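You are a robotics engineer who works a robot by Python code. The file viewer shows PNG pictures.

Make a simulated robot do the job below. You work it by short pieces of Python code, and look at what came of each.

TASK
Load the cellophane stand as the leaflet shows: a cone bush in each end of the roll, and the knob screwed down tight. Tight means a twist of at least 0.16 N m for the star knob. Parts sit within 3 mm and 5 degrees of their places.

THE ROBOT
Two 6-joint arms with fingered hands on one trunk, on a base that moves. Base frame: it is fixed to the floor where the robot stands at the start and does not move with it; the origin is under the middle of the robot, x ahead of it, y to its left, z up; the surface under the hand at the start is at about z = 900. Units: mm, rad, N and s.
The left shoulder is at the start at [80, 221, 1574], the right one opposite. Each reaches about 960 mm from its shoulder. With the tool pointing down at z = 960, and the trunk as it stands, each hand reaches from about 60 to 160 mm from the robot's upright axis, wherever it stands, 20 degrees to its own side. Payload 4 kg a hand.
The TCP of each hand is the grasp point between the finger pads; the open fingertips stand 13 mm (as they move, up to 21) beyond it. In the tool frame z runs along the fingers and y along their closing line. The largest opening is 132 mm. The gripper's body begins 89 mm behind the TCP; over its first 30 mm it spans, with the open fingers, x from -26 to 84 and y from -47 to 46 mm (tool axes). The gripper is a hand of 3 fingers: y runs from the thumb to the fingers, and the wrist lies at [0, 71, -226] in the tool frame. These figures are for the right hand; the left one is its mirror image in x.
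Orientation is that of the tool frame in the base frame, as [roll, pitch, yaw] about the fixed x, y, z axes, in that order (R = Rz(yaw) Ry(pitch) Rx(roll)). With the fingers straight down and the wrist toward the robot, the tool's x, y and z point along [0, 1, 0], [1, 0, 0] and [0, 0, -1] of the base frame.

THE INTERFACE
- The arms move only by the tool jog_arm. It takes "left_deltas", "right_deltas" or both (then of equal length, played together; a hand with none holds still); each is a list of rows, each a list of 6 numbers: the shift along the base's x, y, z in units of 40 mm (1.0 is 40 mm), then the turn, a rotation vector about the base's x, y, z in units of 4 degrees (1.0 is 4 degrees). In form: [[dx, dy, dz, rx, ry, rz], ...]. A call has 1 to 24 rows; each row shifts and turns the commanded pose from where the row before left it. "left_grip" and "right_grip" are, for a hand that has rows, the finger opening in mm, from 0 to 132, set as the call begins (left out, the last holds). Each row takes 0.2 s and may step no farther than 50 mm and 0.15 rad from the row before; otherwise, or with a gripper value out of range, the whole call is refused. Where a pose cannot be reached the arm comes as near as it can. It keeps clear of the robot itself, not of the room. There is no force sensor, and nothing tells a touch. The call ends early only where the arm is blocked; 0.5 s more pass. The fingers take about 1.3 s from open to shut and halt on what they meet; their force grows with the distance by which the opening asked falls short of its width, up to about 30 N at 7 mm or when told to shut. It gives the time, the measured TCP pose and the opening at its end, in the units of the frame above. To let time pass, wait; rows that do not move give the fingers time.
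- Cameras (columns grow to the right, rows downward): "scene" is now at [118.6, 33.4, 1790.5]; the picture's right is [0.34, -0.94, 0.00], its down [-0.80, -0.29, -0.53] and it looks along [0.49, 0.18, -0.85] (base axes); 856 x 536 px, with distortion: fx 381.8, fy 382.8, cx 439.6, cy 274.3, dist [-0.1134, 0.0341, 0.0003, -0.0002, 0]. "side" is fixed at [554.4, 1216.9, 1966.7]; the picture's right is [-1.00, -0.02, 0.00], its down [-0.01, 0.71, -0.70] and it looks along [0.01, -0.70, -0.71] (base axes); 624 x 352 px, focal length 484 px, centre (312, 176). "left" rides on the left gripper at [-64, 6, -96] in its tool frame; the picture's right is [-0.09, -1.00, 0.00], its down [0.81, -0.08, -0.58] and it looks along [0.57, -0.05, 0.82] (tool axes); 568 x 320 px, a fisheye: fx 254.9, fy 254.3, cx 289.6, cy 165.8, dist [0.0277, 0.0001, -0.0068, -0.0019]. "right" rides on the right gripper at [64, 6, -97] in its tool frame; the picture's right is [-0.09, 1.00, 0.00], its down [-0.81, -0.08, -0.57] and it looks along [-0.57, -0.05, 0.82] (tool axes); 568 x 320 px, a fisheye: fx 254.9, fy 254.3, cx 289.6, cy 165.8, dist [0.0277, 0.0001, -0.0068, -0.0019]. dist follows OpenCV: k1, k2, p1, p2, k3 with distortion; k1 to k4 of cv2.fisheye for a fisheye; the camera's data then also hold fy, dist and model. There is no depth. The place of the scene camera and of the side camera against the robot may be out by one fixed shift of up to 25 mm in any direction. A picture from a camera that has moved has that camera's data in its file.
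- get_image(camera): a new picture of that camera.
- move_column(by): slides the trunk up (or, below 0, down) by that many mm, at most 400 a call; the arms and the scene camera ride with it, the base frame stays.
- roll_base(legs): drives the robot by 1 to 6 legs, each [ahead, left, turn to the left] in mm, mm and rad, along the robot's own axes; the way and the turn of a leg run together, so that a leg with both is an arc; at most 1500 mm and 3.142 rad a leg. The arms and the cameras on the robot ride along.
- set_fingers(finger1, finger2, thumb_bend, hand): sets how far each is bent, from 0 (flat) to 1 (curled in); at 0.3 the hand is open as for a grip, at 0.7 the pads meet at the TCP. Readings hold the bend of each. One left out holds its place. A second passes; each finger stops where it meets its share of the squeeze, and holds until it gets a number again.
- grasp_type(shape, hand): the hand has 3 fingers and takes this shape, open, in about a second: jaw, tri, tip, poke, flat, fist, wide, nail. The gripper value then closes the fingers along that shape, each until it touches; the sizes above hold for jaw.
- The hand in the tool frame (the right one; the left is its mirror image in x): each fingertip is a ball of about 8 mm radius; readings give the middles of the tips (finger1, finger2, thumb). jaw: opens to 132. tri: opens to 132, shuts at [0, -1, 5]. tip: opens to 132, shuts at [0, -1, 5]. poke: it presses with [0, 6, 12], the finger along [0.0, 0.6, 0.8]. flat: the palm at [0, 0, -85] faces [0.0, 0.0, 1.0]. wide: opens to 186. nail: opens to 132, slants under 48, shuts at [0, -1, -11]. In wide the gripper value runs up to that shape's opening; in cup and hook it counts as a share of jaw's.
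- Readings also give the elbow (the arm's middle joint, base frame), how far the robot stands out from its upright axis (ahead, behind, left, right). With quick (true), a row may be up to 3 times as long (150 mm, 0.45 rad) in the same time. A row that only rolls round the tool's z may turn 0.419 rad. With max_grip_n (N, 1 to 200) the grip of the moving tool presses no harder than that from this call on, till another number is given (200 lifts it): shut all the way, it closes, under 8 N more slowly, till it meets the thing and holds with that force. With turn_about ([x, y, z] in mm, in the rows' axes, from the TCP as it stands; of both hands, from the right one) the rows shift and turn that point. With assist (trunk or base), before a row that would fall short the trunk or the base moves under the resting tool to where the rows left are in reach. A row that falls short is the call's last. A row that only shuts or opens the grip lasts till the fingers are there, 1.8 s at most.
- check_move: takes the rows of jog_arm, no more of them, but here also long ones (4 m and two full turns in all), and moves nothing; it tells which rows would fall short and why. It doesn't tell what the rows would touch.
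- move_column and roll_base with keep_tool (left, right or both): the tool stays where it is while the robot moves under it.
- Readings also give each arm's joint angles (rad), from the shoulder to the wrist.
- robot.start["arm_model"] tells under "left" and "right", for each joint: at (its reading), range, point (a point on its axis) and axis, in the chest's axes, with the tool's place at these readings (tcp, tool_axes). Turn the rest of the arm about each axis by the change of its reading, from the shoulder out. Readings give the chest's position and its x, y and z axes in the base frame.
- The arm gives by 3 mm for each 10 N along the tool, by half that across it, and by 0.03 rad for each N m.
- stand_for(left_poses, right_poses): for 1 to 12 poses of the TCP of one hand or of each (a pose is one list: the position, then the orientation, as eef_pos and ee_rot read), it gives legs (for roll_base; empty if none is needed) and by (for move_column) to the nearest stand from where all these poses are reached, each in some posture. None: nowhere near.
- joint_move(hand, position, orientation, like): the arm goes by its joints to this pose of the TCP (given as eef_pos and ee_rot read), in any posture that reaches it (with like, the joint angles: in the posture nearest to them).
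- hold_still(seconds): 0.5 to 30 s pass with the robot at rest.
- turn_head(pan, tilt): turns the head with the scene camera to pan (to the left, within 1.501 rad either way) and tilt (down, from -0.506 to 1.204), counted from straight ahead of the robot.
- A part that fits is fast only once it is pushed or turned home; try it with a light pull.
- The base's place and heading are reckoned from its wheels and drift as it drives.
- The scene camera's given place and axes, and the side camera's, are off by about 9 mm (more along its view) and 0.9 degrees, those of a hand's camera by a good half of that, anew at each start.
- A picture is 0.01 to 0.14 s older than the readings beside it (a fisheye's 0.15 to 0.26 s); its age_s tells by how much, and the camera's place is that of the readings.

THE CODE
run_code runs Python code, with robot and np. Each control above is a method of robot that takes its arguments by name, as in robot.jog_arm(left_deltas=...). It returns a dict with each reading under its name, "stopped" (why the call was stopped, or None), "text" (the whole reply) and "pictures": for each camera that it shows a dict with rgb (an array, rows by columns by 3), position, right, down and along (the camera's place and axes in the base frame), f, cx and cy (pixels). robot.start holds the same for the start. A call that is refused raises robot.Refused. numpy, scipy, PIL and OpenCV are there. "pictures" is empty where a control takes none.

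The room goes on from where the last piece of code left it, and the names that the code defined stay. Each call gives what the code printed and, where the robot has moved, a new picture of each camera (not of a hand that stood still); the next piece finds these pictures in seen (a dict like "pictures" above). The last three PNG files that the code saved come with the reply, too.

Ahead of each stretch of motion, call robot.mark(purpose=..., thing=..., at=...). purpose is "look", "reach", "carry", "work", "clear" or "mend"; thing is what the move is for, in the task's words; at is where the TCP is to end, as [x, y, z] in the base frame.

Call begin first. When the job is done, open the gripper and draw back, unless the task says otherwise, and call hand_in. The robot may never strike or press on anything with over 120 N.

Request:
begin()

```text
The code runs in /workdir/runs/start0.
time_s: 0.0
left_eef_pos: [441.9, 594.1, 985.2]
left_ee_rot: [-3.141, -0.001, 1.568]
left_gripper_width: 132.0
left_shape: jaw
left_bend: [0.3, 0.3, 0.3]
left_fingertips: [[-12.4, 74.8, 4.0], [12.5, 73.5, 5.7], [0.3, -75.4, 3.6]]
left_joint angles: [0.712, 0.552, 0.0, 0.953, -0.485, -2.016, -0.81]
left_elbow: [255.0, 371.1, 1276.0]
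right_eef_pos: [525.1, 81.5, 986.8]
right_ee_rot: [-3.139, 0.003, 1.57]
right_gripper_width: 131.7
right_shape: jaw
right_bend: [0.3, 0.3, 0.3]
right_fingertips: [[12.0, 73.9, 4.8], [-12.1, 73.7, 5.5], [-0.6, -75.3, 3.3]]
right_joint angles: [-0.529, 0.665, 0.0, 0.756, 0.367, -2.019, 0.585]
right_elbow: [306.1, -88.8, 1302.4]
trunk travel left (down, up): [-827.0, 13.0]
robot x, y, heading: [-2.3, 1.7, -0.003]
stands out: [662.0, 290.0, 650.0, 316.0]
chest position: [4.5, 2.8, 1574.4]
chest axes: [[1.0, 0.0, -0.0029], [0.0, 1.0, -0.0018], [0.0029, 0.0018, 1.0]]
head pan, tilt: [0.346, 1.014]
at 0 s; pictures: scene, right, left, side
```

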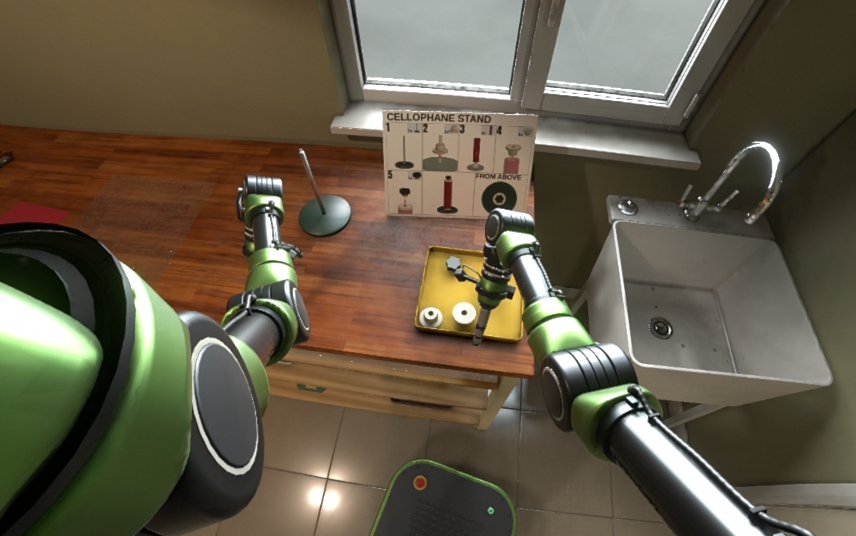

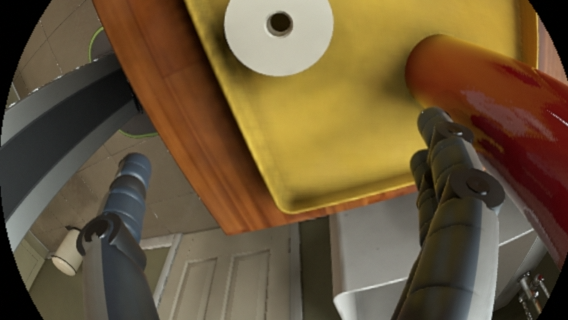

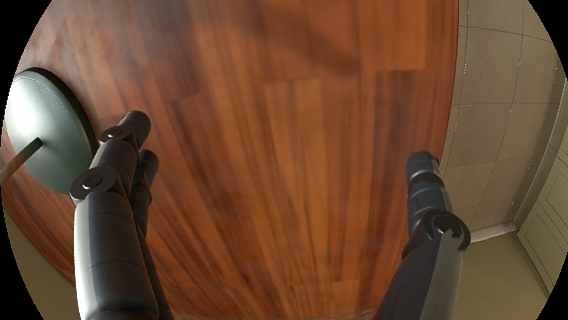

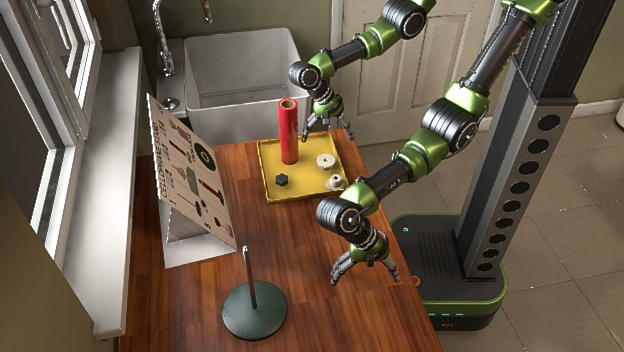

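```python
import numpy as np, cv2
from PIL import Image
print(robot.start.keys())
P=robot.start['pictures']
for k,v in P.items():
    print(k,{a:(b if a!='rgb' else b.shape) for a,b in v.items()})
def crop(p,x0,y0,x1,y1,s,name):
    im=Image.fromarray(np.asarray(p['rgb']).astype(np.uint8)).crop((x0,y0,x1,y1)).resize((int((x1-x0)*s),int((y1-y0)*s)),Image.LANCZOS)
    im.save(name)
crop(P['scene'],370,100,550,230,7,'a.png')
crop(P['scene'],400,230,540,350,8,'b.png')
crop(P['side'],240,85,370,215,8,'c.png')
print(robot.start['arm_model'])
```

```text
dict_keys(['stopped', 'text', 'time_s', 'left_eef_pos', 'left_ee_rot', 'left_gripper_width', 'left_shape', 'left_bend', 'left_fingertips', 'left_joint angles', 'left_elbow', 'right_eef_pos', 'right_ee_rot', 'right_gripper_width', 'right_shape', 'right_bend', 'right_fingertips', 'right_joint angles', 'right_elbow', 'trunk travel left (down, up)', 'robot x, y, heading', 'stands out', 'chest position', 'chest axes', 'head pan, tilt', 'pictures', 'arm_model'])
scene {'position': array([ 118.6,   33.4, 1790.5]), 'right': array([ 3.392e-01, -9.407e-01,  7.000e-04]), 'down': array([-0.8005, -0.289 , -0.5251]), 'along': array([ 0.4942,  0.1775, -0.851 ]), 'f': 381.8, 'cx': 439.6, 'cy': 274.3, 'fy': 382.8, 'dist': array([-0.1134,  0.0341,  0.0003, -0.0002,  0.    ]), 'model': 'radial', 'age_s': 0.027, 'rgb': (536, 856, 3)}
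right {'position': array([ 530.3,  143.7, 1082.6]), 'right': array([ 0.9957, -0.093 , -0.0012]), 'down': array([-0.0753, -0.8135,  0.5767]), 'along': array([-0.0547, -0.574 , -0.817 ]), 'f': 254.9, 'cx': 289.6, 'cy': 165.8, 'fy': 254.3, 'dist': array([ 0.0277,  0.0001, -0.0068, -0.0019]), 'model': 'fisheye', 'age_s': 0.17, 'rgb': (320, 568, 3)}
left {'position': array([ 448.2,  529.5, 1081.8]), 'right': array([-0.996 , -0.0902,  0.0017]), 'down': array([-0.0729,  0.8147,  0.5752]), 'along': array([-0.0532,  0.5727, -0.818 ]), 'f': 254.9, 'cx': 289.6, 'cy': 165.8, 'fy': 254.3, 'dist': array([ 0.0277,  0.0001, -0.0068, -0.0019]), 'model': 'fisheye', 'age_s': 0.23, 'rgb': (320, 568, 3)}
side {'position': array([ 554.4, 1216.9, 1966.7]), 'right': array([-0.9998, -0.0189,  0.    ]), 'down': array([-0.0135,  0.7118, -0.7022]), 'along': array([ 0.0133, -0.7021, -0.712 ]), 'f': 483.6, 'cx': 312.0, 'cy': 176.0, 'age_s': 0.056, 'rgb': (352, 624, 3)}
{'left': {'at': [0.71192, 0.55152, 0.0, 0.95243, -0.48538, -2.01655, -0.80931], 'range': [[-1.8675, 1.8675], [-1.15192, 2.16421], [0.0, 0.0], [0.03491, 2.56563], [-2.86234, 2.86234], [-2.00713, 2.00713], [-3.00197, 3.00197]], 'point': [[75.2, 217.8, 104.4], [75.5, 217.9, 0.8], [120.4, 256.6, -94.9], [249.6, 368.0, -298.0], [330.4, 437.7, -342.8], [506.2, 589.4, -357.5], [461.4, 589.7, -411.4]], 'axis': [[-0.0029, -0.0018, 1.0], [0.6533, -0.7571, 0.0005], [0.0, 0.0, 0.0], [0.6533, -0.7571, 0.0005], [-0.7556, -0.652, 0.0635], [0.5556, -0.6891, -0.4652], [0.6389, -0.0043, 0.7693]], 'slides': [False, False, False, False, False, False, False], 'tcp': [436.6, 590.4, -583.5], 'tool_axes': [[0.0018, 1.0, 0.0041], [1.0, -0.0018, 0.0051], [0.0051, 0.0041, -1.0]]}, 'right': {'at': [-0.52814, 0.66445, 0.0, 0.75643, 0.36739, -2.01865, 0.58556], 'range':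 [[-1.8675, 1.8675], [-1.15192, 2.16421], [0.0, 0.0], [0.03491, 2.56563], [-2.86234, 2.86234], [-2.00713, 2.00713], [-3.00197, 3.00197]], 'point': [[75.2, -223.9, 103.6], [75.5, -223.7, 0.0], [135.6, -188.6, -88.4], [301.8, -91.6, -271.0], [390.5, -39.8, -324.5], [589.2, 76.1, -358.4], [544.5, 76.2, -412.3]], 'axis': [[0.0029, 0.0018, -1.0], [0.504, -0.8637, -0.0001], [0.0, 0.0, 0.0], [0.504, -0.8637, -0.0001], [0.8545, 0.4986, -0.146], [0.425, -0.8325, -0.3555], [-0.6392, 0.002, -0.769]], 'slides': [False, False, False, False, False, False, False], 'tcp': [519.5, 76.7, -584.4], 'tool_axes': [[-0.0001, 1.0, 0.0026], [1.0, 0.0001, 0.0046], [0.0046, 0.0026, -1.0]]}}
at 0 s; pictures: a.png, b.png, c.png
```

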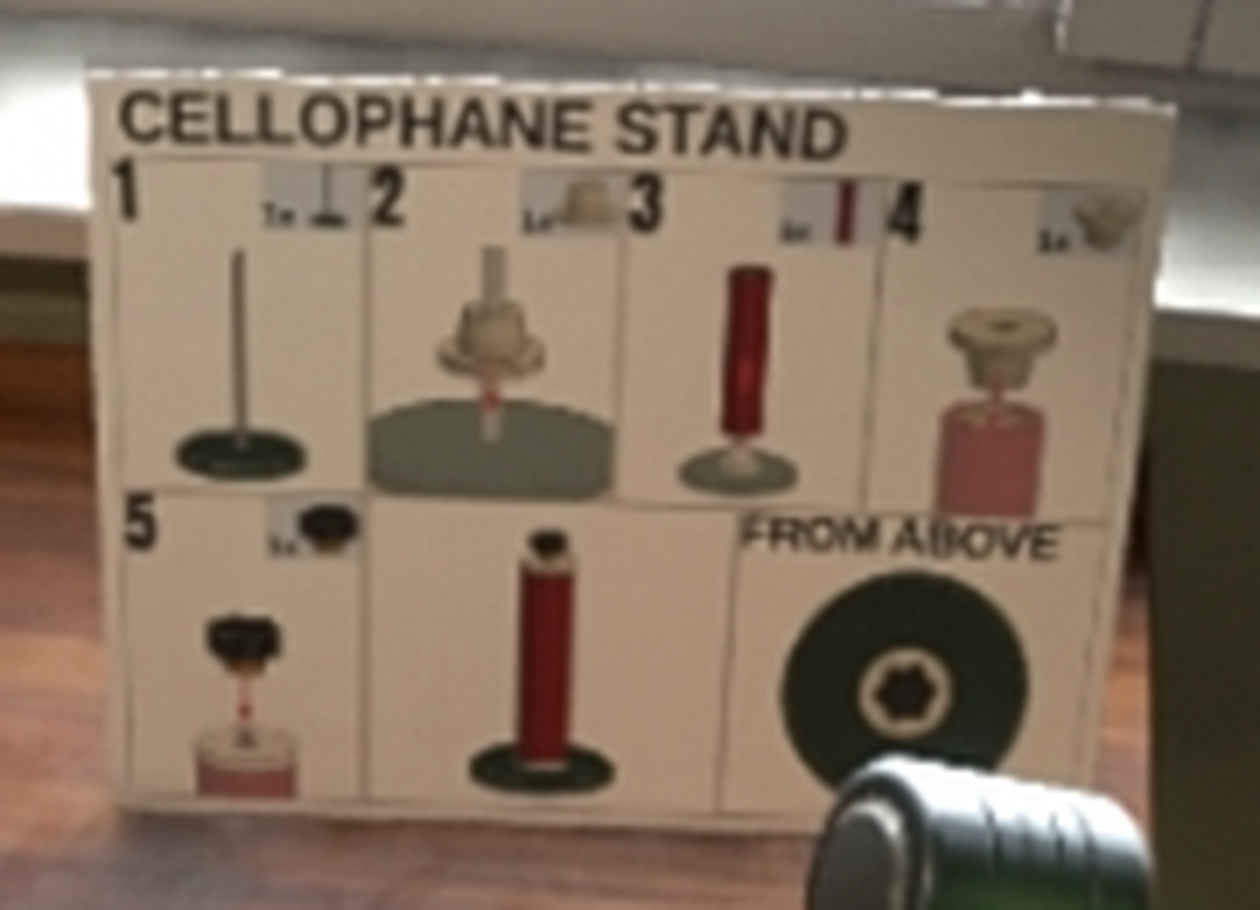

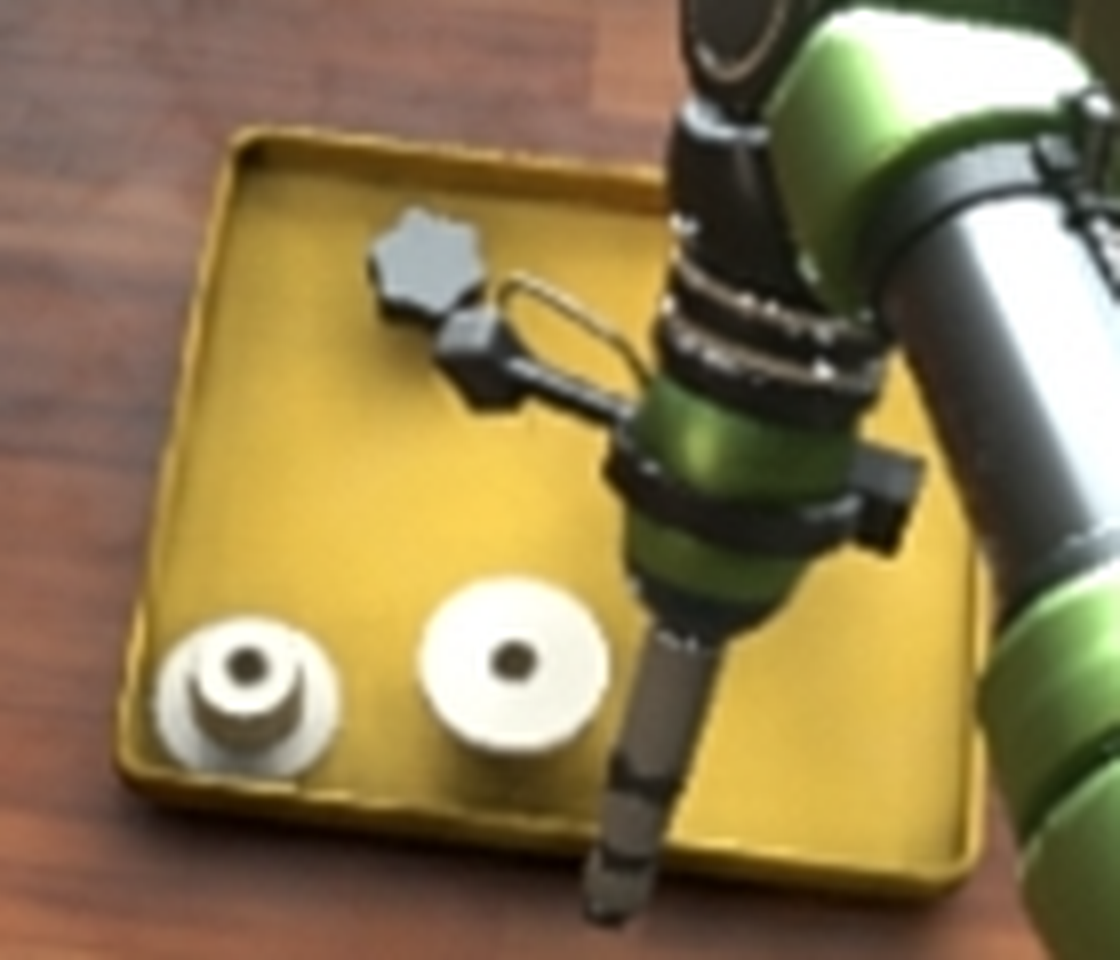

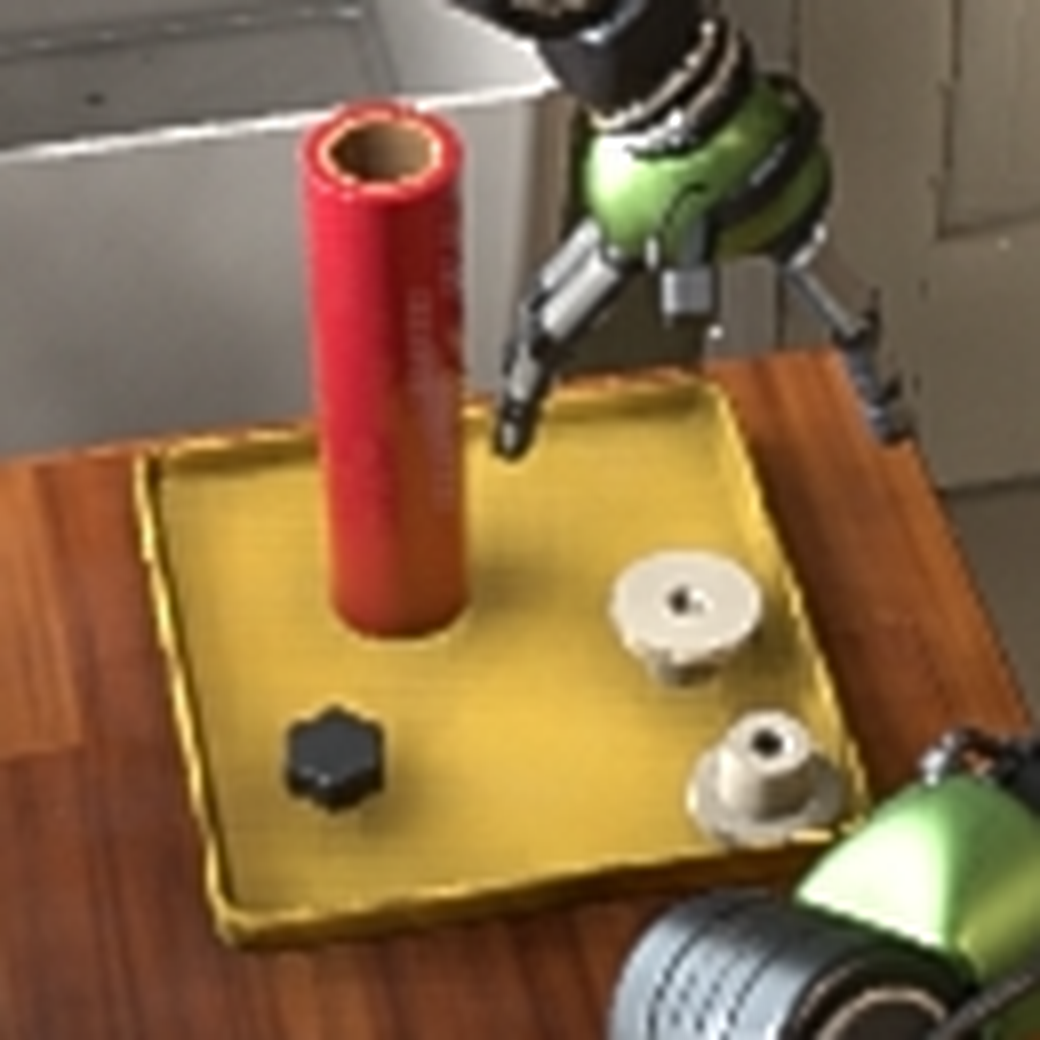

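```python
from scipy.spatial.transform import Rotation as Rot
from scipy.optimize import least_squares
def Kmat(p): return np.array([[p['f'],0,p['cx']],[0,p.get('fy',p['f']),p['cy']],[0,0,1.]])
def Rcam(p): return np.array([p['right'],p['down'],p['along']],float)
def ray(p,uv):
    uv=np.array(uv,float).reshape(-1,1,2)
    if p.get('model')=='fisheye': n=cv2.fisheye.undistortPoints(uv,Kmat(p),np.array(p['dist'],float))
    elif p.get('model')=='radial': n=cv2.undistortPointsIter(uv,Kmat(p),np.array(p['dist'],float),None,None,(3,100,1e-10))
    else: n=cv2.undistortPoints(uv,Kmat(p),None)
    n=n.reshape(-1,2); d=np.c_[n,np.ones(len(n))]@Rcam(p)
    d/=np.linalg.norm(d,axis=1)[:,None]
    return d[0] if len(d)==1 else d
def proj(p,X):
    X=np.array(X,float).reshape(-1,3); c=(X-p['position'])@Rcam(p).T
    if p.get('model')=='fisheye':
        r=np.hypot(c[:,0],c[:,1]); th=np.arctan2(r,c[:,2]); k=p['dist']
        td=th*(1+k[0]*th**2+k[1]*th**4+k[2]*th**6+k[3]*th**8)
        s=td/np.maximum(r,1e-9); uv=np.c_[p['f']*c[:,0]*s+p['cx'],p['fy']*c[:,1]*s+p['cy']]
    else:
        d=np.array(p['dist'],float) if p.get('model')=='radial' else np.zeros(5)
        uv=cv2.projectPoints(c.reshape(-1,1,3),np.zeros(3),np.zeros(3),Kmat(p),d)[0].reshape(-1,2)
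    return uv[0] if len(uv)==1 else uv
def onz(p,uv,z):
    d=ray(p,uv); o=np.array(p['position'])
    if d.ndim==1: return o+d*(z-o[2])/d[2]
    return o+d*((z-o[2])/d[:,2])[:,None]
def tri(obs):
    A=np.zeros((3,3));b=np.zeros(3);L=[]
    for p,uv in obs:
        d=ray(p,uv);o=np.array(p['position']);M=np.eye(3)-np.outer(d,d);A+=M;b+=M@o;L.append((M,o))
    X=np.linalg.solve(A,b)
    return X,[float(np.linalg.norm(M@(X-o))) for M,o in L]
def cuv(x0,y0,s,X,Y): return (x0+X/s-0.5,y0+Y/s-0.5)
np.set_printoptions(precision=1,suppress=True,linewidth=150)
crop(P['scene'],280,135,370,245,9,'a.png')
crop(P['side'],205,235,305,345,9,'b.png')
crop(P['left'],0,40,150,220,5,'c.png')
sc=lambda X,Y:cuv(400,230,8,X,Y); sd=lambda X,Y:cuv(240,85,8,X,Y)
print('bush1 top',tri([(P['scene'],sc(246,665)),(P['side'],sd(767,741))]))
print('bush2 top',tri([(P['scene'],sc(514,661)),(P['side'],sd(685,600))]))
print('bush2 top',tri([(P['scene'],sc(514,661)),(P['right'],(279.5,24))]))
print('bush2 top',tri([(P['side'],sd(685,600)),(P['right'],(279.5,24))]))
print('knob top',tri([(P['scene'],sc(428,260)),(P['side'],sd(336,745))]))
print('tray corner',tri([(P['scene'],sc(240,135)),(P['side'],sd(228,920))]))
print('tray corner',tri([(P['scene'],sc(975,880)),(P['side'],sd(708,378))]))
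```

```text
bush1 top (array([504.2, 197.1, 929.7]), [0.8428511679337244, 0.8428511679335583])
bush2 top (array([534.8, 119. , 928. ]), [0.7170564370236064, 0.7170564370235963])
bush2 top (array([526.7, 126.5, 940.4]), [9.42522101813155, 9.425221018131598])
bush2 top (array([529.3, 135.9, 943.8]), [5.177653562844919, 5.17765356284455])
knob top (array([668.4, 194.1, 923.2]), [2.9355081298141297, 2.935508129814051])
tray corner (array([702.7, 275.2, 913.4]), [2.354126456957124, 2.354126456957199])
tray corner (array([523.2, -37.7, 907.5]), [1.0948936194186252, 1.0948936194189207])
at 0 s; pictures: a.png, b.png, c.png
```

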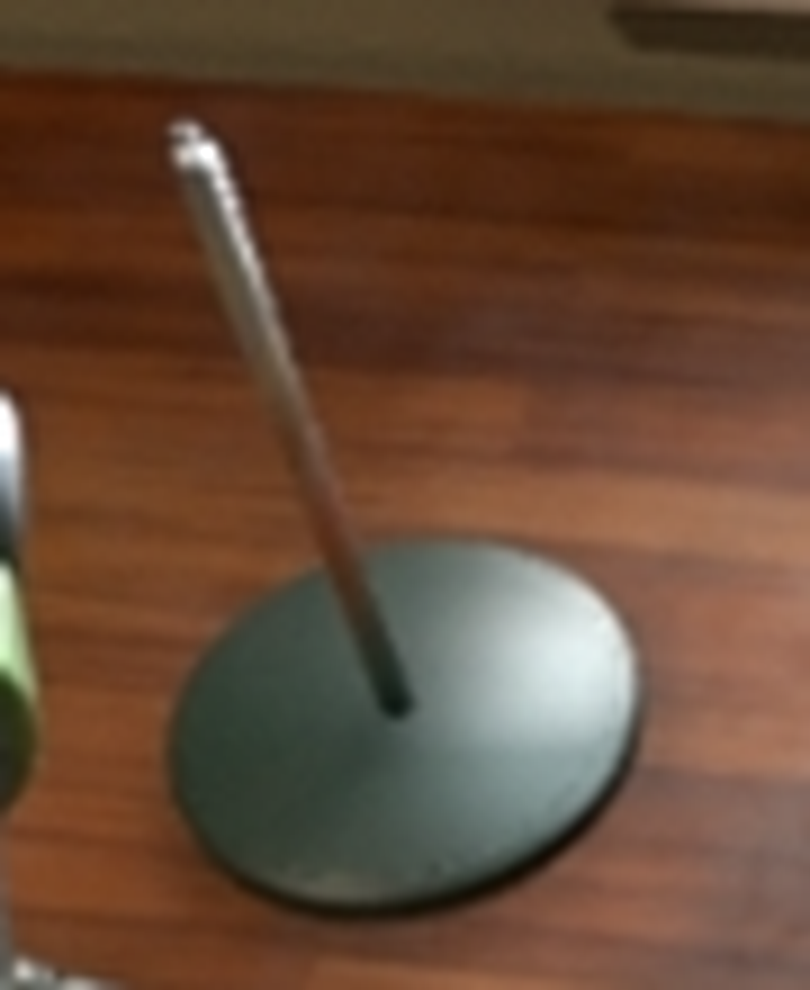

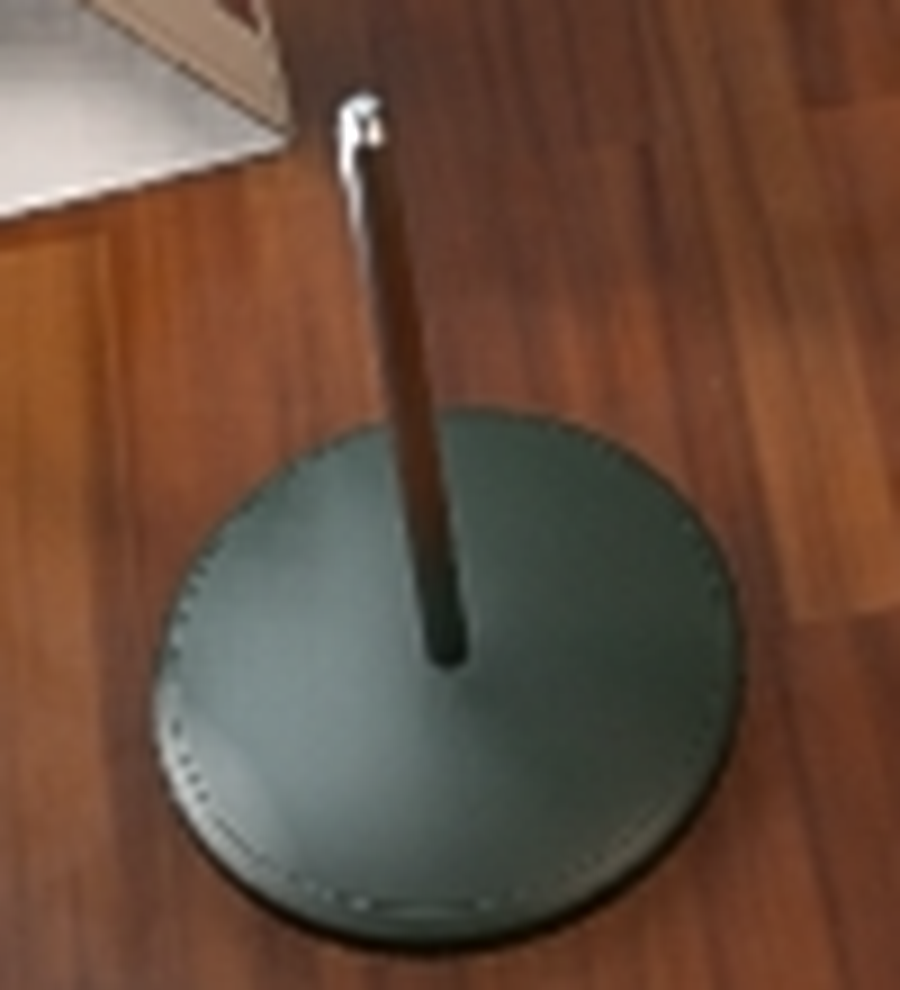

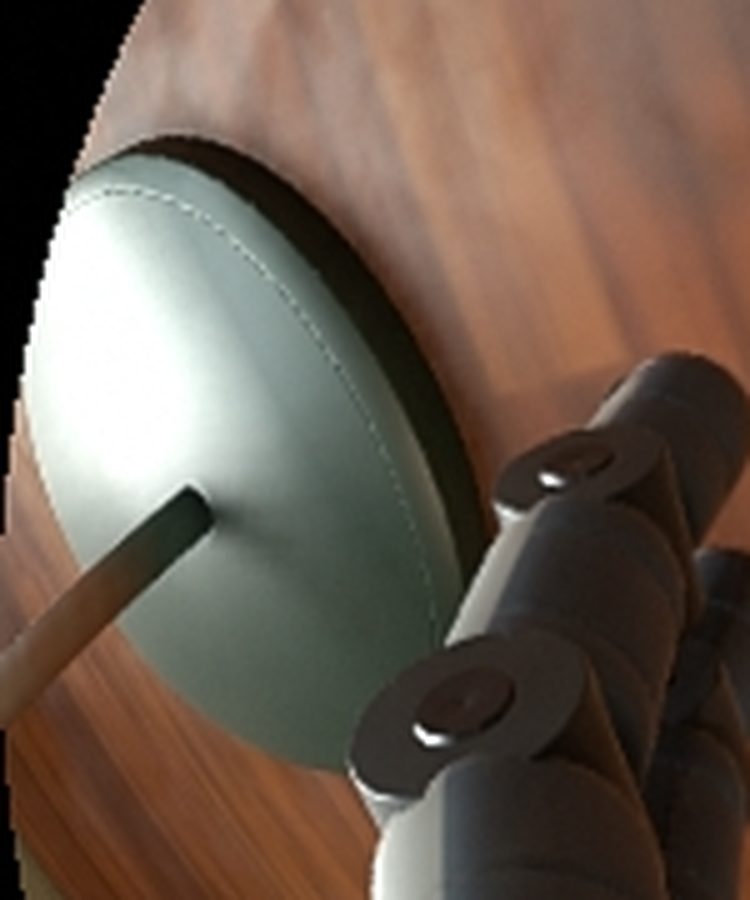

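```python
s1=lambda X,Y:cuv(280,135,9,X,Y); s2=lambda X,Y:cuv(205,235,9,X,Y); l1=lambda X,Y:cuv(0,40,5,X,Y)
print('rod foot',tri([(P['scene'],s1(396,704)),(P['side'],s2(446,653))]))
print('rod foot',tri([(P['scene'],s1(396,704)),(P['left'],l1(200,507))]))
print('rod foot',tri([(P['side'],s2(446,653)),(P['left'],l1(200,507))]))
print('rod top',tri([(P['scene'],s1(187,130)),(P['side'],s2(360,103))]))
# roll
for z in (895,905): print('roll foot side',onz(P['side'],sd(400,595),z))
b=onz(P['side'],sd(400,595),895)
d=ray(P['side'],sd(383,152)); o=P['side']['position']; t=((b-o)[:2]@d[:2])/(d[:2]@d[:2]); print('roll top',o+t*d, t)
print('roll dia',160/8/483.6*t,'core',108/8/483.6*t)
X=np.array([534.8,119,928]);
print('flange',np.linalg.norm(onz(P['scene'],sc(419,665),930)-onz(P['scene'],sc(610,665),930)), np.linalg.norm(onz(P['side'],sd(611,603),930)-onz(P['side'],sd(762,603),930)))
print('hole',np.linalg.norm(onz(P['scene'],sc(491,661),930)-onz(P['scene'],sc(537,661),930)))
print('cone top',np.linalg.norm(onz(P['scene'],sc(193,668),930)-onz(P['scene'],sc(300,668),930)))
print('knob',np.linalg.norm(onz(P['scene'],sc(370,260),925)-onz(P['scene'],sc(487,260),925)))
print('base',np.linalg.norm(onz(P['side'],s2(155,680),910)-onz(P['side'],s2(745,680),910)))
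print('rod',np.linalg.norm(onz(P['side'],s2(425,650),915)-onz(P['side'],s2(468,650),915)))
crop(P['right'],200,0,568,200,3.5,'a.png')
# fingertips for calibration
def Rtool(r,h): return Rot.from_euler('xyz',r[h+'_ee_rot']).as_matrix()
def tips(r,h): return np.array(r[h+'_eef_pos'])+np.array(r[h+'_fingertips'])@Rtool(r,h).T
def overlay(p,pts,box,s,name,lines=[]):
    x0,y0,x1,y1=box
    im=np.array(Image.fromarray(np.asarray(p['rgb']).astype(np.uint8)).crop(box).resize((int((x1-x0)*s),int((y1-y0)*s)),Image.BICUBIC))
    for X in pts:
        u,v=proj(p,X); cv2.drawMarker(im,(int((u+.5-x0)*s),int((v+.5-y0)*s)),(0,255,255),cv2.MARKER_CROSS,12,1)
    for L in lines:
        uv=proj(p,L); q=((uv+.5-[x0,y0])*s*16).astype(np.int32); cv2.polylines(im,[q],False,(0,255,0),1,cv2.LINE_AA,4)
    Image.fromarray(im).save(name)
S=robot.start
overlay(P['side'],list(tips(S,'left'))+list(tips(S,'right')),(280,90,420,300),5,'b.png')
overlay(P['scene'],list(tips(S,'left'))+list(tips(S,'right')),(220,170,540,370),4,'c.png')
```

```text
rod foot (array([709.4, 623. , 914.1]), [4.351219023523237, 4.351219023523202])
rod foot (array([728.6, 641.9, 896.6]), [6.438068587193702, 6.438068587193386])
rod foot (array([702.1, 632.6, 920.6]), [3.679798163862125, 3.6797981638621793])
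rod top (array([ 708.7,  621. , 1158.6]), [4.93575401388107, 4.935754013880987])
roll foot side [648.4  83.9 895. ]
roll foot side [647.6  94.5 905. ]
roll top [ 647.3   83.8 1115.7] 1420.096321642839
roll dia 58.73020354188746 core 39.64288739077404
flange 59.70508915435397 58.76060364726502
hole 14.38827671603689
cone top 33.38189752619417
knob 39.774076459871196
base 157.98829322699783
rod 11.52142437880707
at 0 s; pictures: a.png, b.png, c.png
```

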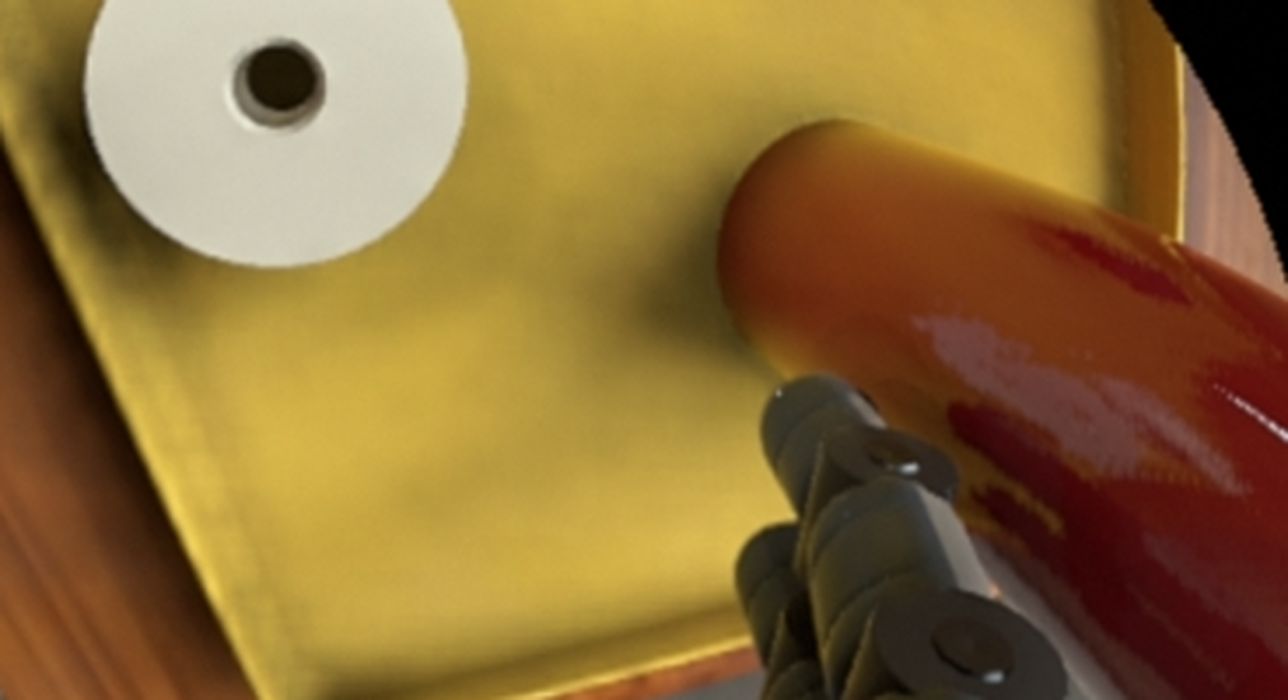

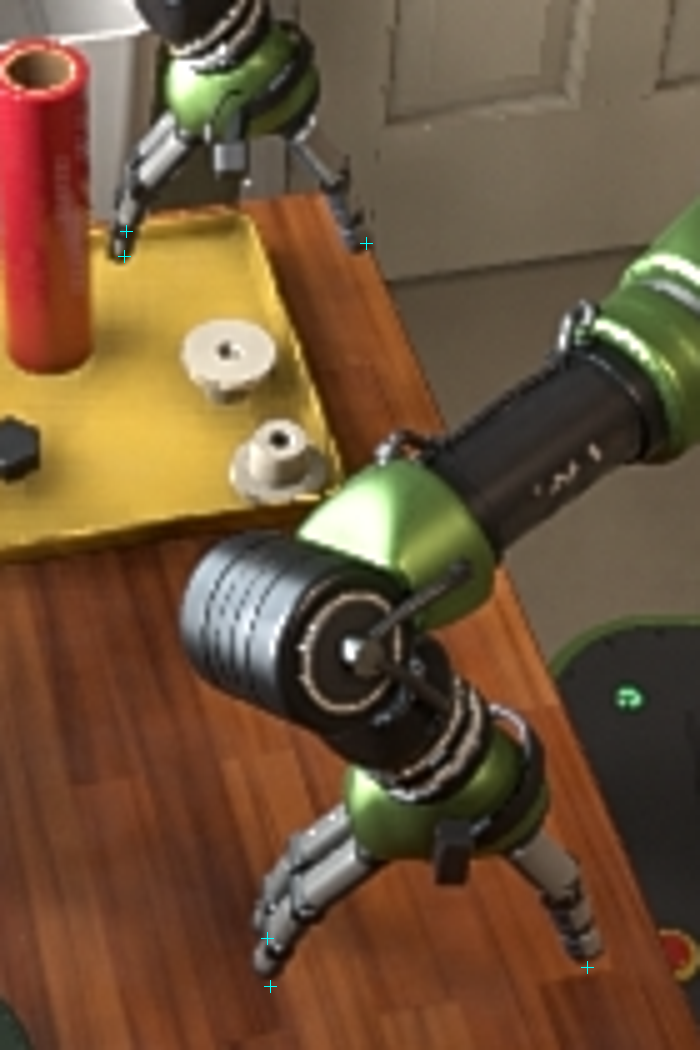

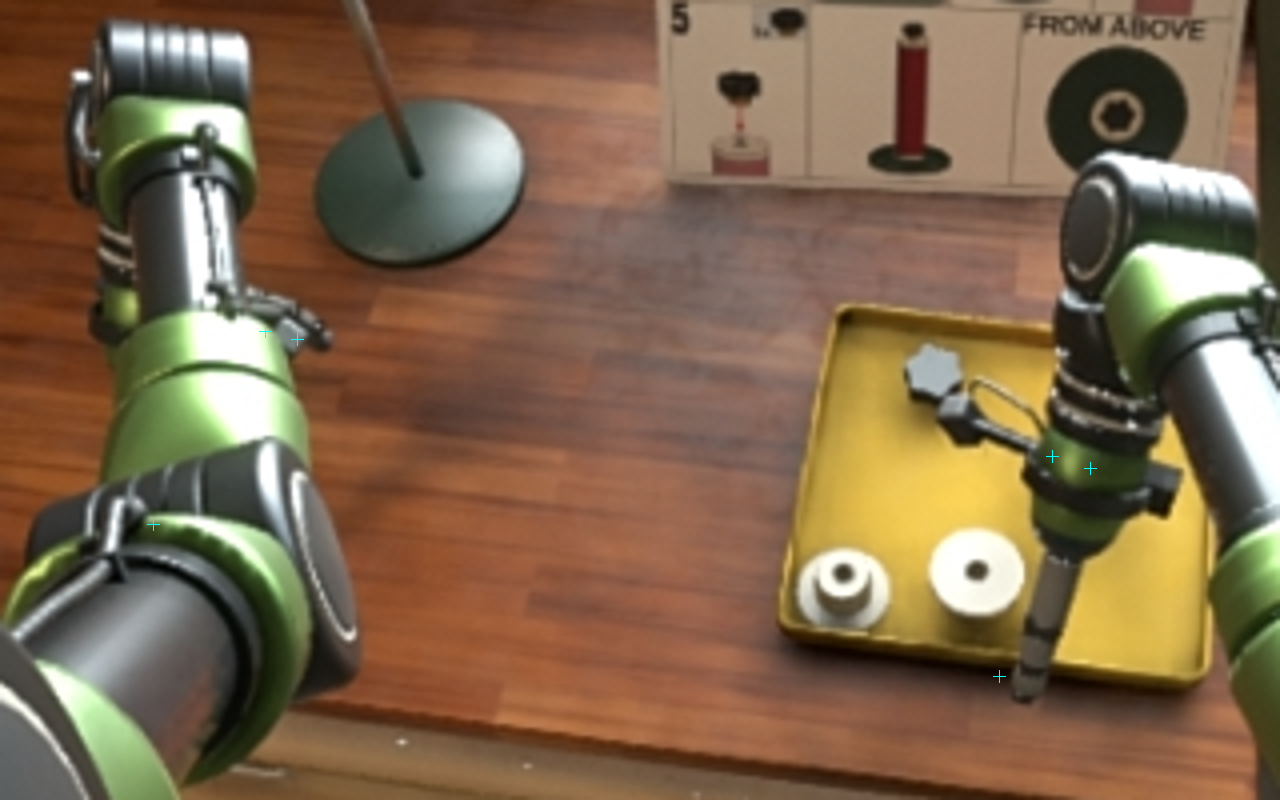

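```python
for uv in [(300,347),(400,362),(533,377),(180,310),(100,300)]: print('edge scene',onz(P['scene'],uv,890))
for uv in [(345,128),(385,215),(440,345)]: print('edge side',onz(P['side'],uv,893))
for uv in [(387,215),(500,219),(65,212),(20,203),(5,158)]: print('things',onz(P['scene'],uv,890))
print('leaflet top L',tri([(P['scene'],(383,111)),(P['side'],(152,158))]), tri([(P['scene'],(537,115)),(P['side'],(147,93))]))
print('leaflet bot',onz(P['side'],(237,250),893))
print('cabinet foot',onz(P['scene'],(483,430),0),onz(P['scene'],(275,395),100))
print('base front',[onz(P['scene'],uv,230) for uv in [(420,461),(500,485),(385,490)]])
AM=S['arm_model']
def fk(h,q):
    m=AM[h]; R=np.array(m['tool_axes']).T; p=np.array(m['tcp'],float); pts=[]
    for i in range(6,-1,-1):
        if i==2: continue
        a=np.array(m['axis'][i]); a=a/np.linalg.norm(a); Q=Rot.from_rotvec(a*(q[i]-m['at'][i])).as_matrix(); c=np.array(m['point'][i])
        p=Q@(p-c)+c; R=Q@R; pts=[Q@(x-c)+c for x in pts]+[c]
    return p,R,pts[::-1]
IDX=[0,1,3,4,5,6]
def ik(h,p,R,chest,hd,q0):
    C=Rot.from_euler('z',hd).as_matrix(); pl=C.T@(np.array(p)-chest); Rl=C.T@R
    rg=np.array(AM[h]['range'])[IDX]
    def f(x):
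        q=np.zeros(7);q[IDX]=x; a,B,_=fk(h,q); return np.r_[a-pl,200*Rot.from_matrix(B@Rl.T).as_rotvec()]
    r=least_squares(f,np.clip(np.array(q0)[IDX],rg[:,0]+1e-3,rg[:,1]-1e-3),bounds=(rg[:,0],rg[:,1]))
    q=np.zeros(7);q[IDX]=r.x; return q,np.linalg.norm(r.fun)
def Rdown(yaw_deg,tilt_deg=0):
    # yaw as in ee_rot (90 = start); tilt about tool y: + lowers the tool's +x side
    return Rot.from_euler('z',yaw_deg,degrees=True).as_matrix()@np.diag([1,-1,-1.])@Rot.from_euler('y',-tilt_deg,degrees=True).as_matrix()
print(np.round(Rdown(180,35),2).tolist())
```

```text
edge scene [319.9 479.5 890. ]
edge scene [372.5 227.1 890. ]
edge scene [445.3 -88.7 890. ]
edge scene [291.3 853.2 890. ]
edge scene [ 229.9 1107.9  890. ]
edge side [464.8 -77.  893. ]
edge side [360.6 312.3 893. ]
edge side [267.2 702.9 893. ]
things [788.  446.3 890. ]
things [891.  114.6 890. ]
things [ 442.9 1505.   890. ]
things [ 418.9 1700.3  890. ]
things [ 567.9 1974.4  890. ]
leaflet top L (array([ 901.8,  453.5, 1212.8]), [30.770528672779886, 30.770528672779573]) (array([1048. ,   89.8, 1156.2]), [4.696537958707633, 4.696537958707842])
leaflet bot [772.3 443.5 893. ]
cabinet foot [456.1 -52.9   0. ] [255.8 863.5 100. ]
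base front [array([224.3, 148.7, 230. ]), array([ 244.9, -158.9,  230. ]), array([ 86.1, 232.9, 230. ])]
[[-0.82, 0.0, 0.57], [0.0, 1.0, -0.0], [-0.57, 0.0, -0.82]]
at 0 s; pictures: none, as the robot has not moved
```

```python
print('estop',tri([(P['scene'],(420,483)),(P['side'],(413,281))]),'led',tri([(P['scene'],(491,510)),(P['side'],(406,229))]))
for z in (200,250):
  print(z,[onz(P['scene'],uv,z) for uv in [(405,464),(420,459),(460,470),(500,485),(515,505),(385,490)]])
crop(P['scene'],250,330,560,536,4,'a.png')
n=np.array([np.cos(.24),np.sin(.24),0]);t=np.array([-n[1],n[0],0])
rod=np.array([705,635,0.])
def test(bn,bt,hd,dz=0):
    ch=bn*n+bt*t+[0,0,1574+dz]+5*n
    print('base',ch,hd)
    def T(name,h,p,R,q0):
        q,e=ik(h,p,R,ch,hd,q0); print('  %-14s'%name,np.round(q[IDX],2).tolist(),round(e,1)); return q
    q=[0,.6,0,.9,-.5,-1.6,-1.2]
    q=T('b1 pick','right',[500,212,932],Rdown(140,35),q)
    q=T('b1 over','right',rod+[0,0,1200],Rdown(210,35),q)
    q=T('b1 down','right',rod+[0,0,945],Rdown(210,35),q)
    q=T('roll pick','right',[645,95,1095],Rdown(190),q)
    q=T('roll over','right',rod+[0,0,1375],Rdown(220),q)
    q=T('roll down','right',rod+[0,0,1120],Rdown(220),q)
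    q=T('b2 pick','right',[529,135,938],Rdown(150),q)
    q=T('knob pick','right',[664,208,930],Rdown(200),q)
    for y in (290,285,280,270,240,200,180,170,165,160,155,150): q=T('knob %d'%y,'right',rod+[0,0,1180],Rdown(y),q)
    q=[0,.6,0,.9,.5,-1.6,1.2]
    for y,a in ((0,-20),(-30,-20),(-30,-35)): q=T('hold','left',rod-55*n+25*t+[0,0,930],Rdown(y,a),q)
test(125,560,.24)
```

```text
estop (array([155.8, 119.2, 244.3]), [3.4037888441860997, 3.4037888441861264]) led (array([ 155.5, -149.6,  248.5]), [1.5501310677596287, 1.5501310677596054])
200 [array([196.4, 201. , 200. ]), array([233.1, 153.5, 200. ]), array([247.8,  -3.9, 200. ]), array([ 247.4, -162.6,  200. ]), array([ 199.7, -234. ,  200. ]), array([ 85.5, 236.8, 200. ])]
250 [array([193.9, 195.7, 250. ]), array([229.5, 149.8, 250. ]), array([243.7,  -2.7, 250. ]), array([ 243.3, -156.4,  250. ]), array([ 197.2, -225.6,  250. ]), array([ 86.6, 230.4, 250. ])]
base [  -6.8  574.9 1574. ] 0.24
  b1 pick        [0.32, -0.12, 1.56, -0.9, -1.5, -0.64] 0.0
  b1 over        [-0.29, 0.43, 1.66, -0.7, -1.5, -1.51] 0.0
  b1 down        [-0.29, 0.4, 0.94, -0.9, -0.97, -0.95] 0.0
  roll pick      [0.63, 0.51, 1.34, -0.58, -1.45, -2.18] 0.0
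  roll over      [-0.29, 1.01, 1.26, -0.77, -1.99, -2.17] 0.0
  roll down      [-0.29, 0.74, 1.01, -0.69, -1.6, -1.82] 0.0
  b2 pick        [0.63, 0.28, 1.22, -0.69, -1.61, -1.42] 0.0
  knob pick      [0.43, 0.46, 0.93, -0.67, -1.09, -1.88] 0.0
  knob 290       [-0.2, 0.61, 1.42, -0.1, -1.33, -3.0] 12.7
  knob 285       [-0.2, 0.61, 1.41, -0.12, -1.34, -2.98] 0.0
  knob 280       [-0.21, 0.61, 1.41, -0.18, -1.35, -2.89] 0.0
  knob 270       [-0.23, 0.63, 1.39, -0.3, -1.38, -2.72] 0.0
  knob 240       [-0.27, 0.7, 1.26, -0.59, -1.56, -2.22] 0.0
  knob 200       [-0.29, 0.85, 0.97, -0.73, -1.88, -1.6] 0.0
  knob 180       [-0.27, 0.96, 0.75, -0.67, -2.01, -1.26] 2.3
  knob 170       [-0.26, 1.1, 0.47, -0.59, -2.01, -1.04] 8.3
  knob 165       [-0.26, 1.16, 0.36, -0.54, -2.01, -0.92] 7.7
  knob 160       [-0.25, 1.2, 0.28, -0.49, -2.01, -0.82] 5.9
  knob 155       [-0.24, 1.31, 0.03, -0.43, -1.92, -0.68] 1.9
  knob 150       [-0.24, 1.31, 0.05, -0.38, -1.95, -0.6] 0.0
  hold           [-0.63, 0.84, 0.21, -0.84, -1.16, -0.66] 13.9
  hold           [-0.58, 0.9, 0.03, -1.0, -0.77, -0.94] 9.6
  hold           [-0.57, 0.83, 0.03, -1.31, -0.64, -0.5] 31.4
at 0 s; pictures: a.png
```

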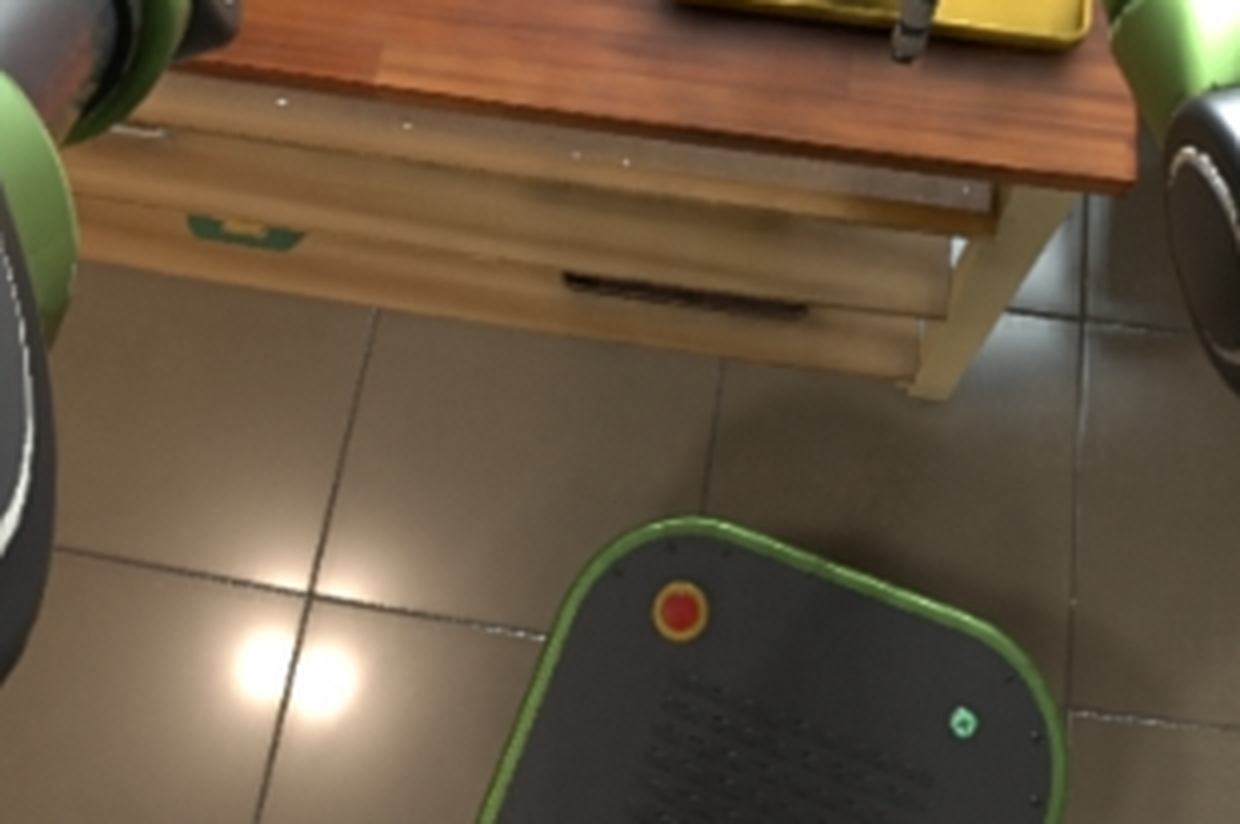

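```python
def rng(bn,bt,hd,dz):
    ch=bn*n+bt*t+[0,0,1574+dz]+5*n
    q=[0,.6,0,.9,-.5,-1.6,-2.2]; ok=[]
    for y in range(300,130,-5):
        q,e=ik('right',rod+[0,0,1180],Rdown(y),ch,hd,q)
        if e<.3 and q[3]>.3: ok.append(y)
    q2,e2=ik('left',rod-55*n+25*t+[0,0,930],Rdown(-20,-20),ch,hd,[0,.6,0,.9,-.5,-1,-.7])
    q3,e3=ik('right',rod+[0,0,945],Rdown(210,35),ch,hd,[0,.6,0,.9,-.5,-1,-.7])
    q4,e4=ik('right',rod+[0,0,1375],Rdown(250,0),ch,hd,[0,.6,0,.9,-.5,-1,-2.7])
    print(bn,bt,hd,dz,'knob',ok[0],ok[-1],len(ok),'hold elbow',round(q2[3],2),round(e2),'b1',round(q3[3],2),round(e3),'roll',round(q4[5],2),round(e4))
for bt in (540,500,460):
  for hd in (.24,.15):
    for dz in (0,-50): rng(120,bt,hd,dz)
```

```text
120 540 0.24 0 knob 285 180 22 hold elbow 0.56 0 b1 0.87 0 roll -1.81 0
120 540 0.24 -50 knob 285 195 19 hold elbow 0.88 0 b1 1.1 0 roll -1.87 0
120 540 0.15 0 knob 285 185 21 hold elbow 0.76 0 b1 0.71 0 roll -1.76 0
120 540 0.15 -50 knob 285 175 23 hold elbow 1.01 0 b1 0.98 0 roll -1.82 0
120 500 0.24 0 knob 290 180 23 hold elbow 0.76 0 b1 0.77 0 roll -1.8 0
120 500 0.24 -50 knob 290 195 20 hold elbow 1.01 0 b1 1.03 0 roll -1.86 0
120 500 0.15 0 knob 290 195 20 hold elbow 0.9 0 b1 0.57 0 roll -1.75 0
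120 500 0.15 -50 knob 290 190 21 hold elbow 1.12 0 b1 0.9 0 roll -1.8 0
120 460 0.24 0 knob 290 190 21 hold elbow 0.89 0 b1 0.62 0 roll -1.79 0
120 460 0.24 -50 knob 290 180 23 hold elbow 1.11 0 b1 0.92 0 roll -1.85 0
120 460 0.15 0 knob 295 210 18 hold elbow 1.01 0 b1 0.21 1 roll -1.73 0
120 460 0.15 -50 knob 290 200 19 hold elbow 1.21 0 b1 0.77 0 roll -1.78 0
at 0 s; pictures: none, as the robot has not moved
```

```python
th=.243; dxy=120*n[:2]+520*t[:2]-np.array([-2.3,1.7])
V=lambda a: np.array([[np.sin(a)/a,-(1-np.cos(a))/a],[(1-np.cos(a))/a,np.sin(a)/a]])
leg=np.linalg.solve(V(th),dxy); print(leg)
def along(p,R):
    q=np.array(S['right_joint angles']); out=[]
    for s in np.linspace(1e-3,1,7):
        b=V(th*s)@leg*s+[-2.3,1.7]; q,e=ik('right',p,R,np.r_[b+[5,0],1574],th*s,q); out.append((round(q[5],2),round(q[3],2),round(e)))
    return out
for yaw in (110,125,138):
  for pit in (0,15,25):
    R=Rdown(yaw,35)@Rot.from_euler('x',-pit,degrees=True).as_matrix()
    print(yaw,pit,np.round(R[:,2],2).tolist(),along([470,215,1010],R))
```

```text
[ 59.9 529.9]
110 0 [0.2, -0.54, -0.82] [(np.float64(-1.88), np.float64(0.21), 57), (np.float64(-2.0), np.float64(0.21), 10), (np.float64(-1.99), np.float64(0.03), 31), (np.float64(-2.01), np.float64(0.03), 68), (np.float64(-2.01), np.float64(0.03), 98), (np.float64(-2.01), np.float64(0.03), 117), (np.float64(-2.0), np.float64(0.03), 125)]
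110 15 [0.43, -0.43, -0.79] [(np.float64(-1.79), np.float64(0.21), 28), (np.float64(-1.8), np.float64(0.03), 18), (np.float64(-1.88), np.float64(0.03), 61), (np.float64(-1.94), np.float64(0.03), 99), (np.float64(-1.95), np.float64(0.03), 130), (np.float64(-1.93), np.float64(0.03), 152), (np.float64(-1.88), np.float64(0.03), 163)]
110 25 [0.57, -0.34, -0.74] [(np.float64(-1.72), np.float64(0.21), 10), (np.float64(-1.73), np.float64(0.03), 36), (np.float64(-1.81), np.float64(0.03), 80), (np.float64(-1.85), np.float64(0.03), 118), (np.float64(-1.86), np.float64(0.03), 150), (np.float64(-1.84), np.float64(0.03), 173), (np.float64(-1.78), np.float64(0.03), 186)]
125 0 [0.33, -0.47, -0.82] [(np.float64(-1.89), np.float64(0.21), 45), (np.float64(-1.9), np.float64(0.03), 1), (np.float64(-1.98), np.float64(0.03), 44), (np.float64(-2.01), np.float64(0.03), 82), (np.float64(-2.01), np.float64(0.03), 113), (np.float64(-2.01), np.float64(0.03), 134), (np.float64(-1.95), np.float64(0.03), 145)]
125 15 [0.53, -0.31, -0.79] [(np.float64(-1.78), np.float64(0.21), 12), (np.float64(-1.8), np.float64(0.03), 34), (np.float64(-1.88), np.float64(0.03), 78), (np.float64(-1.92), np.float64(0.03), 117), (np.float64(-1.93), np.float64(0.03), 148), (np.float64(-1.9), np.float64(0.03), 171), (np.float64(-1.83), np.float64(0.03), 183)]
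125 25 [0.64, -0.18, -0.74] [(np.float64(-1.85), np.float64(0.59), 0), (np.float64(-2.01), np.float64(1.2), 9), (np.float64(-2.01), np.float64(1.55), 15), (np.float64(-2.01), np.float64(1.78), 5), (np.float64(-1.91), np.float64(1.93), 0), (np.float64(-1.7), np.float64(2.01), 0), (np.float64(-1.46), np.float64(2.03), 0)]
138 0 [0.43, -0.38, -0.82] [(np.float64(-1.87), np.float64(0.21), 32), (np.float64(-1.89), np.float64(0.03), 15), (np.float64(-1.97), np.float64(0.03), 58), (np.float64(-2.01), np.float64(0.03), 97), (np.float64(-2.01), np.float64(0.03), 128), (np.float64(-1.98), np.float64(0.03), 151), (np.float64(-1.9), np.float64(0.03), 163)]
138 15 [0.58, -0.18, -0.79] [(np.float64(-1.86), np.float64(0.47), 0), (np.float64(-2.01), np.float64(1.16), 19), (np.float64(-2.01), np.float64(1.54), 24), (np.float64(-2.01), np.float64(1.76), 13), (np.float64(-1.94), np.float64(1.91), 0), (np.float64(-1.73), np.float64(2.0), 0), (np.float64(-1.48), np.float64(2.01), 0)]
138 25 [0.67, -0.03, -0.74] [(np.float64(-1.86), np.float64(0.87), 0), (np.float64(-1.97), np.float64(1.34), 0), (np.float64(-1.98), np.float64(1.64), 0), (np.float64(-1.9), np.float64(1.85), 0), (np.float64(-1.73), np.float64(1.99), 0), (np.float64(-1.49), np.float64(2.06), 0), (np.float64(-1.26), np.float64(2.05), 0)]
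at 0 s; pictures: none, as the robot has not moved
```

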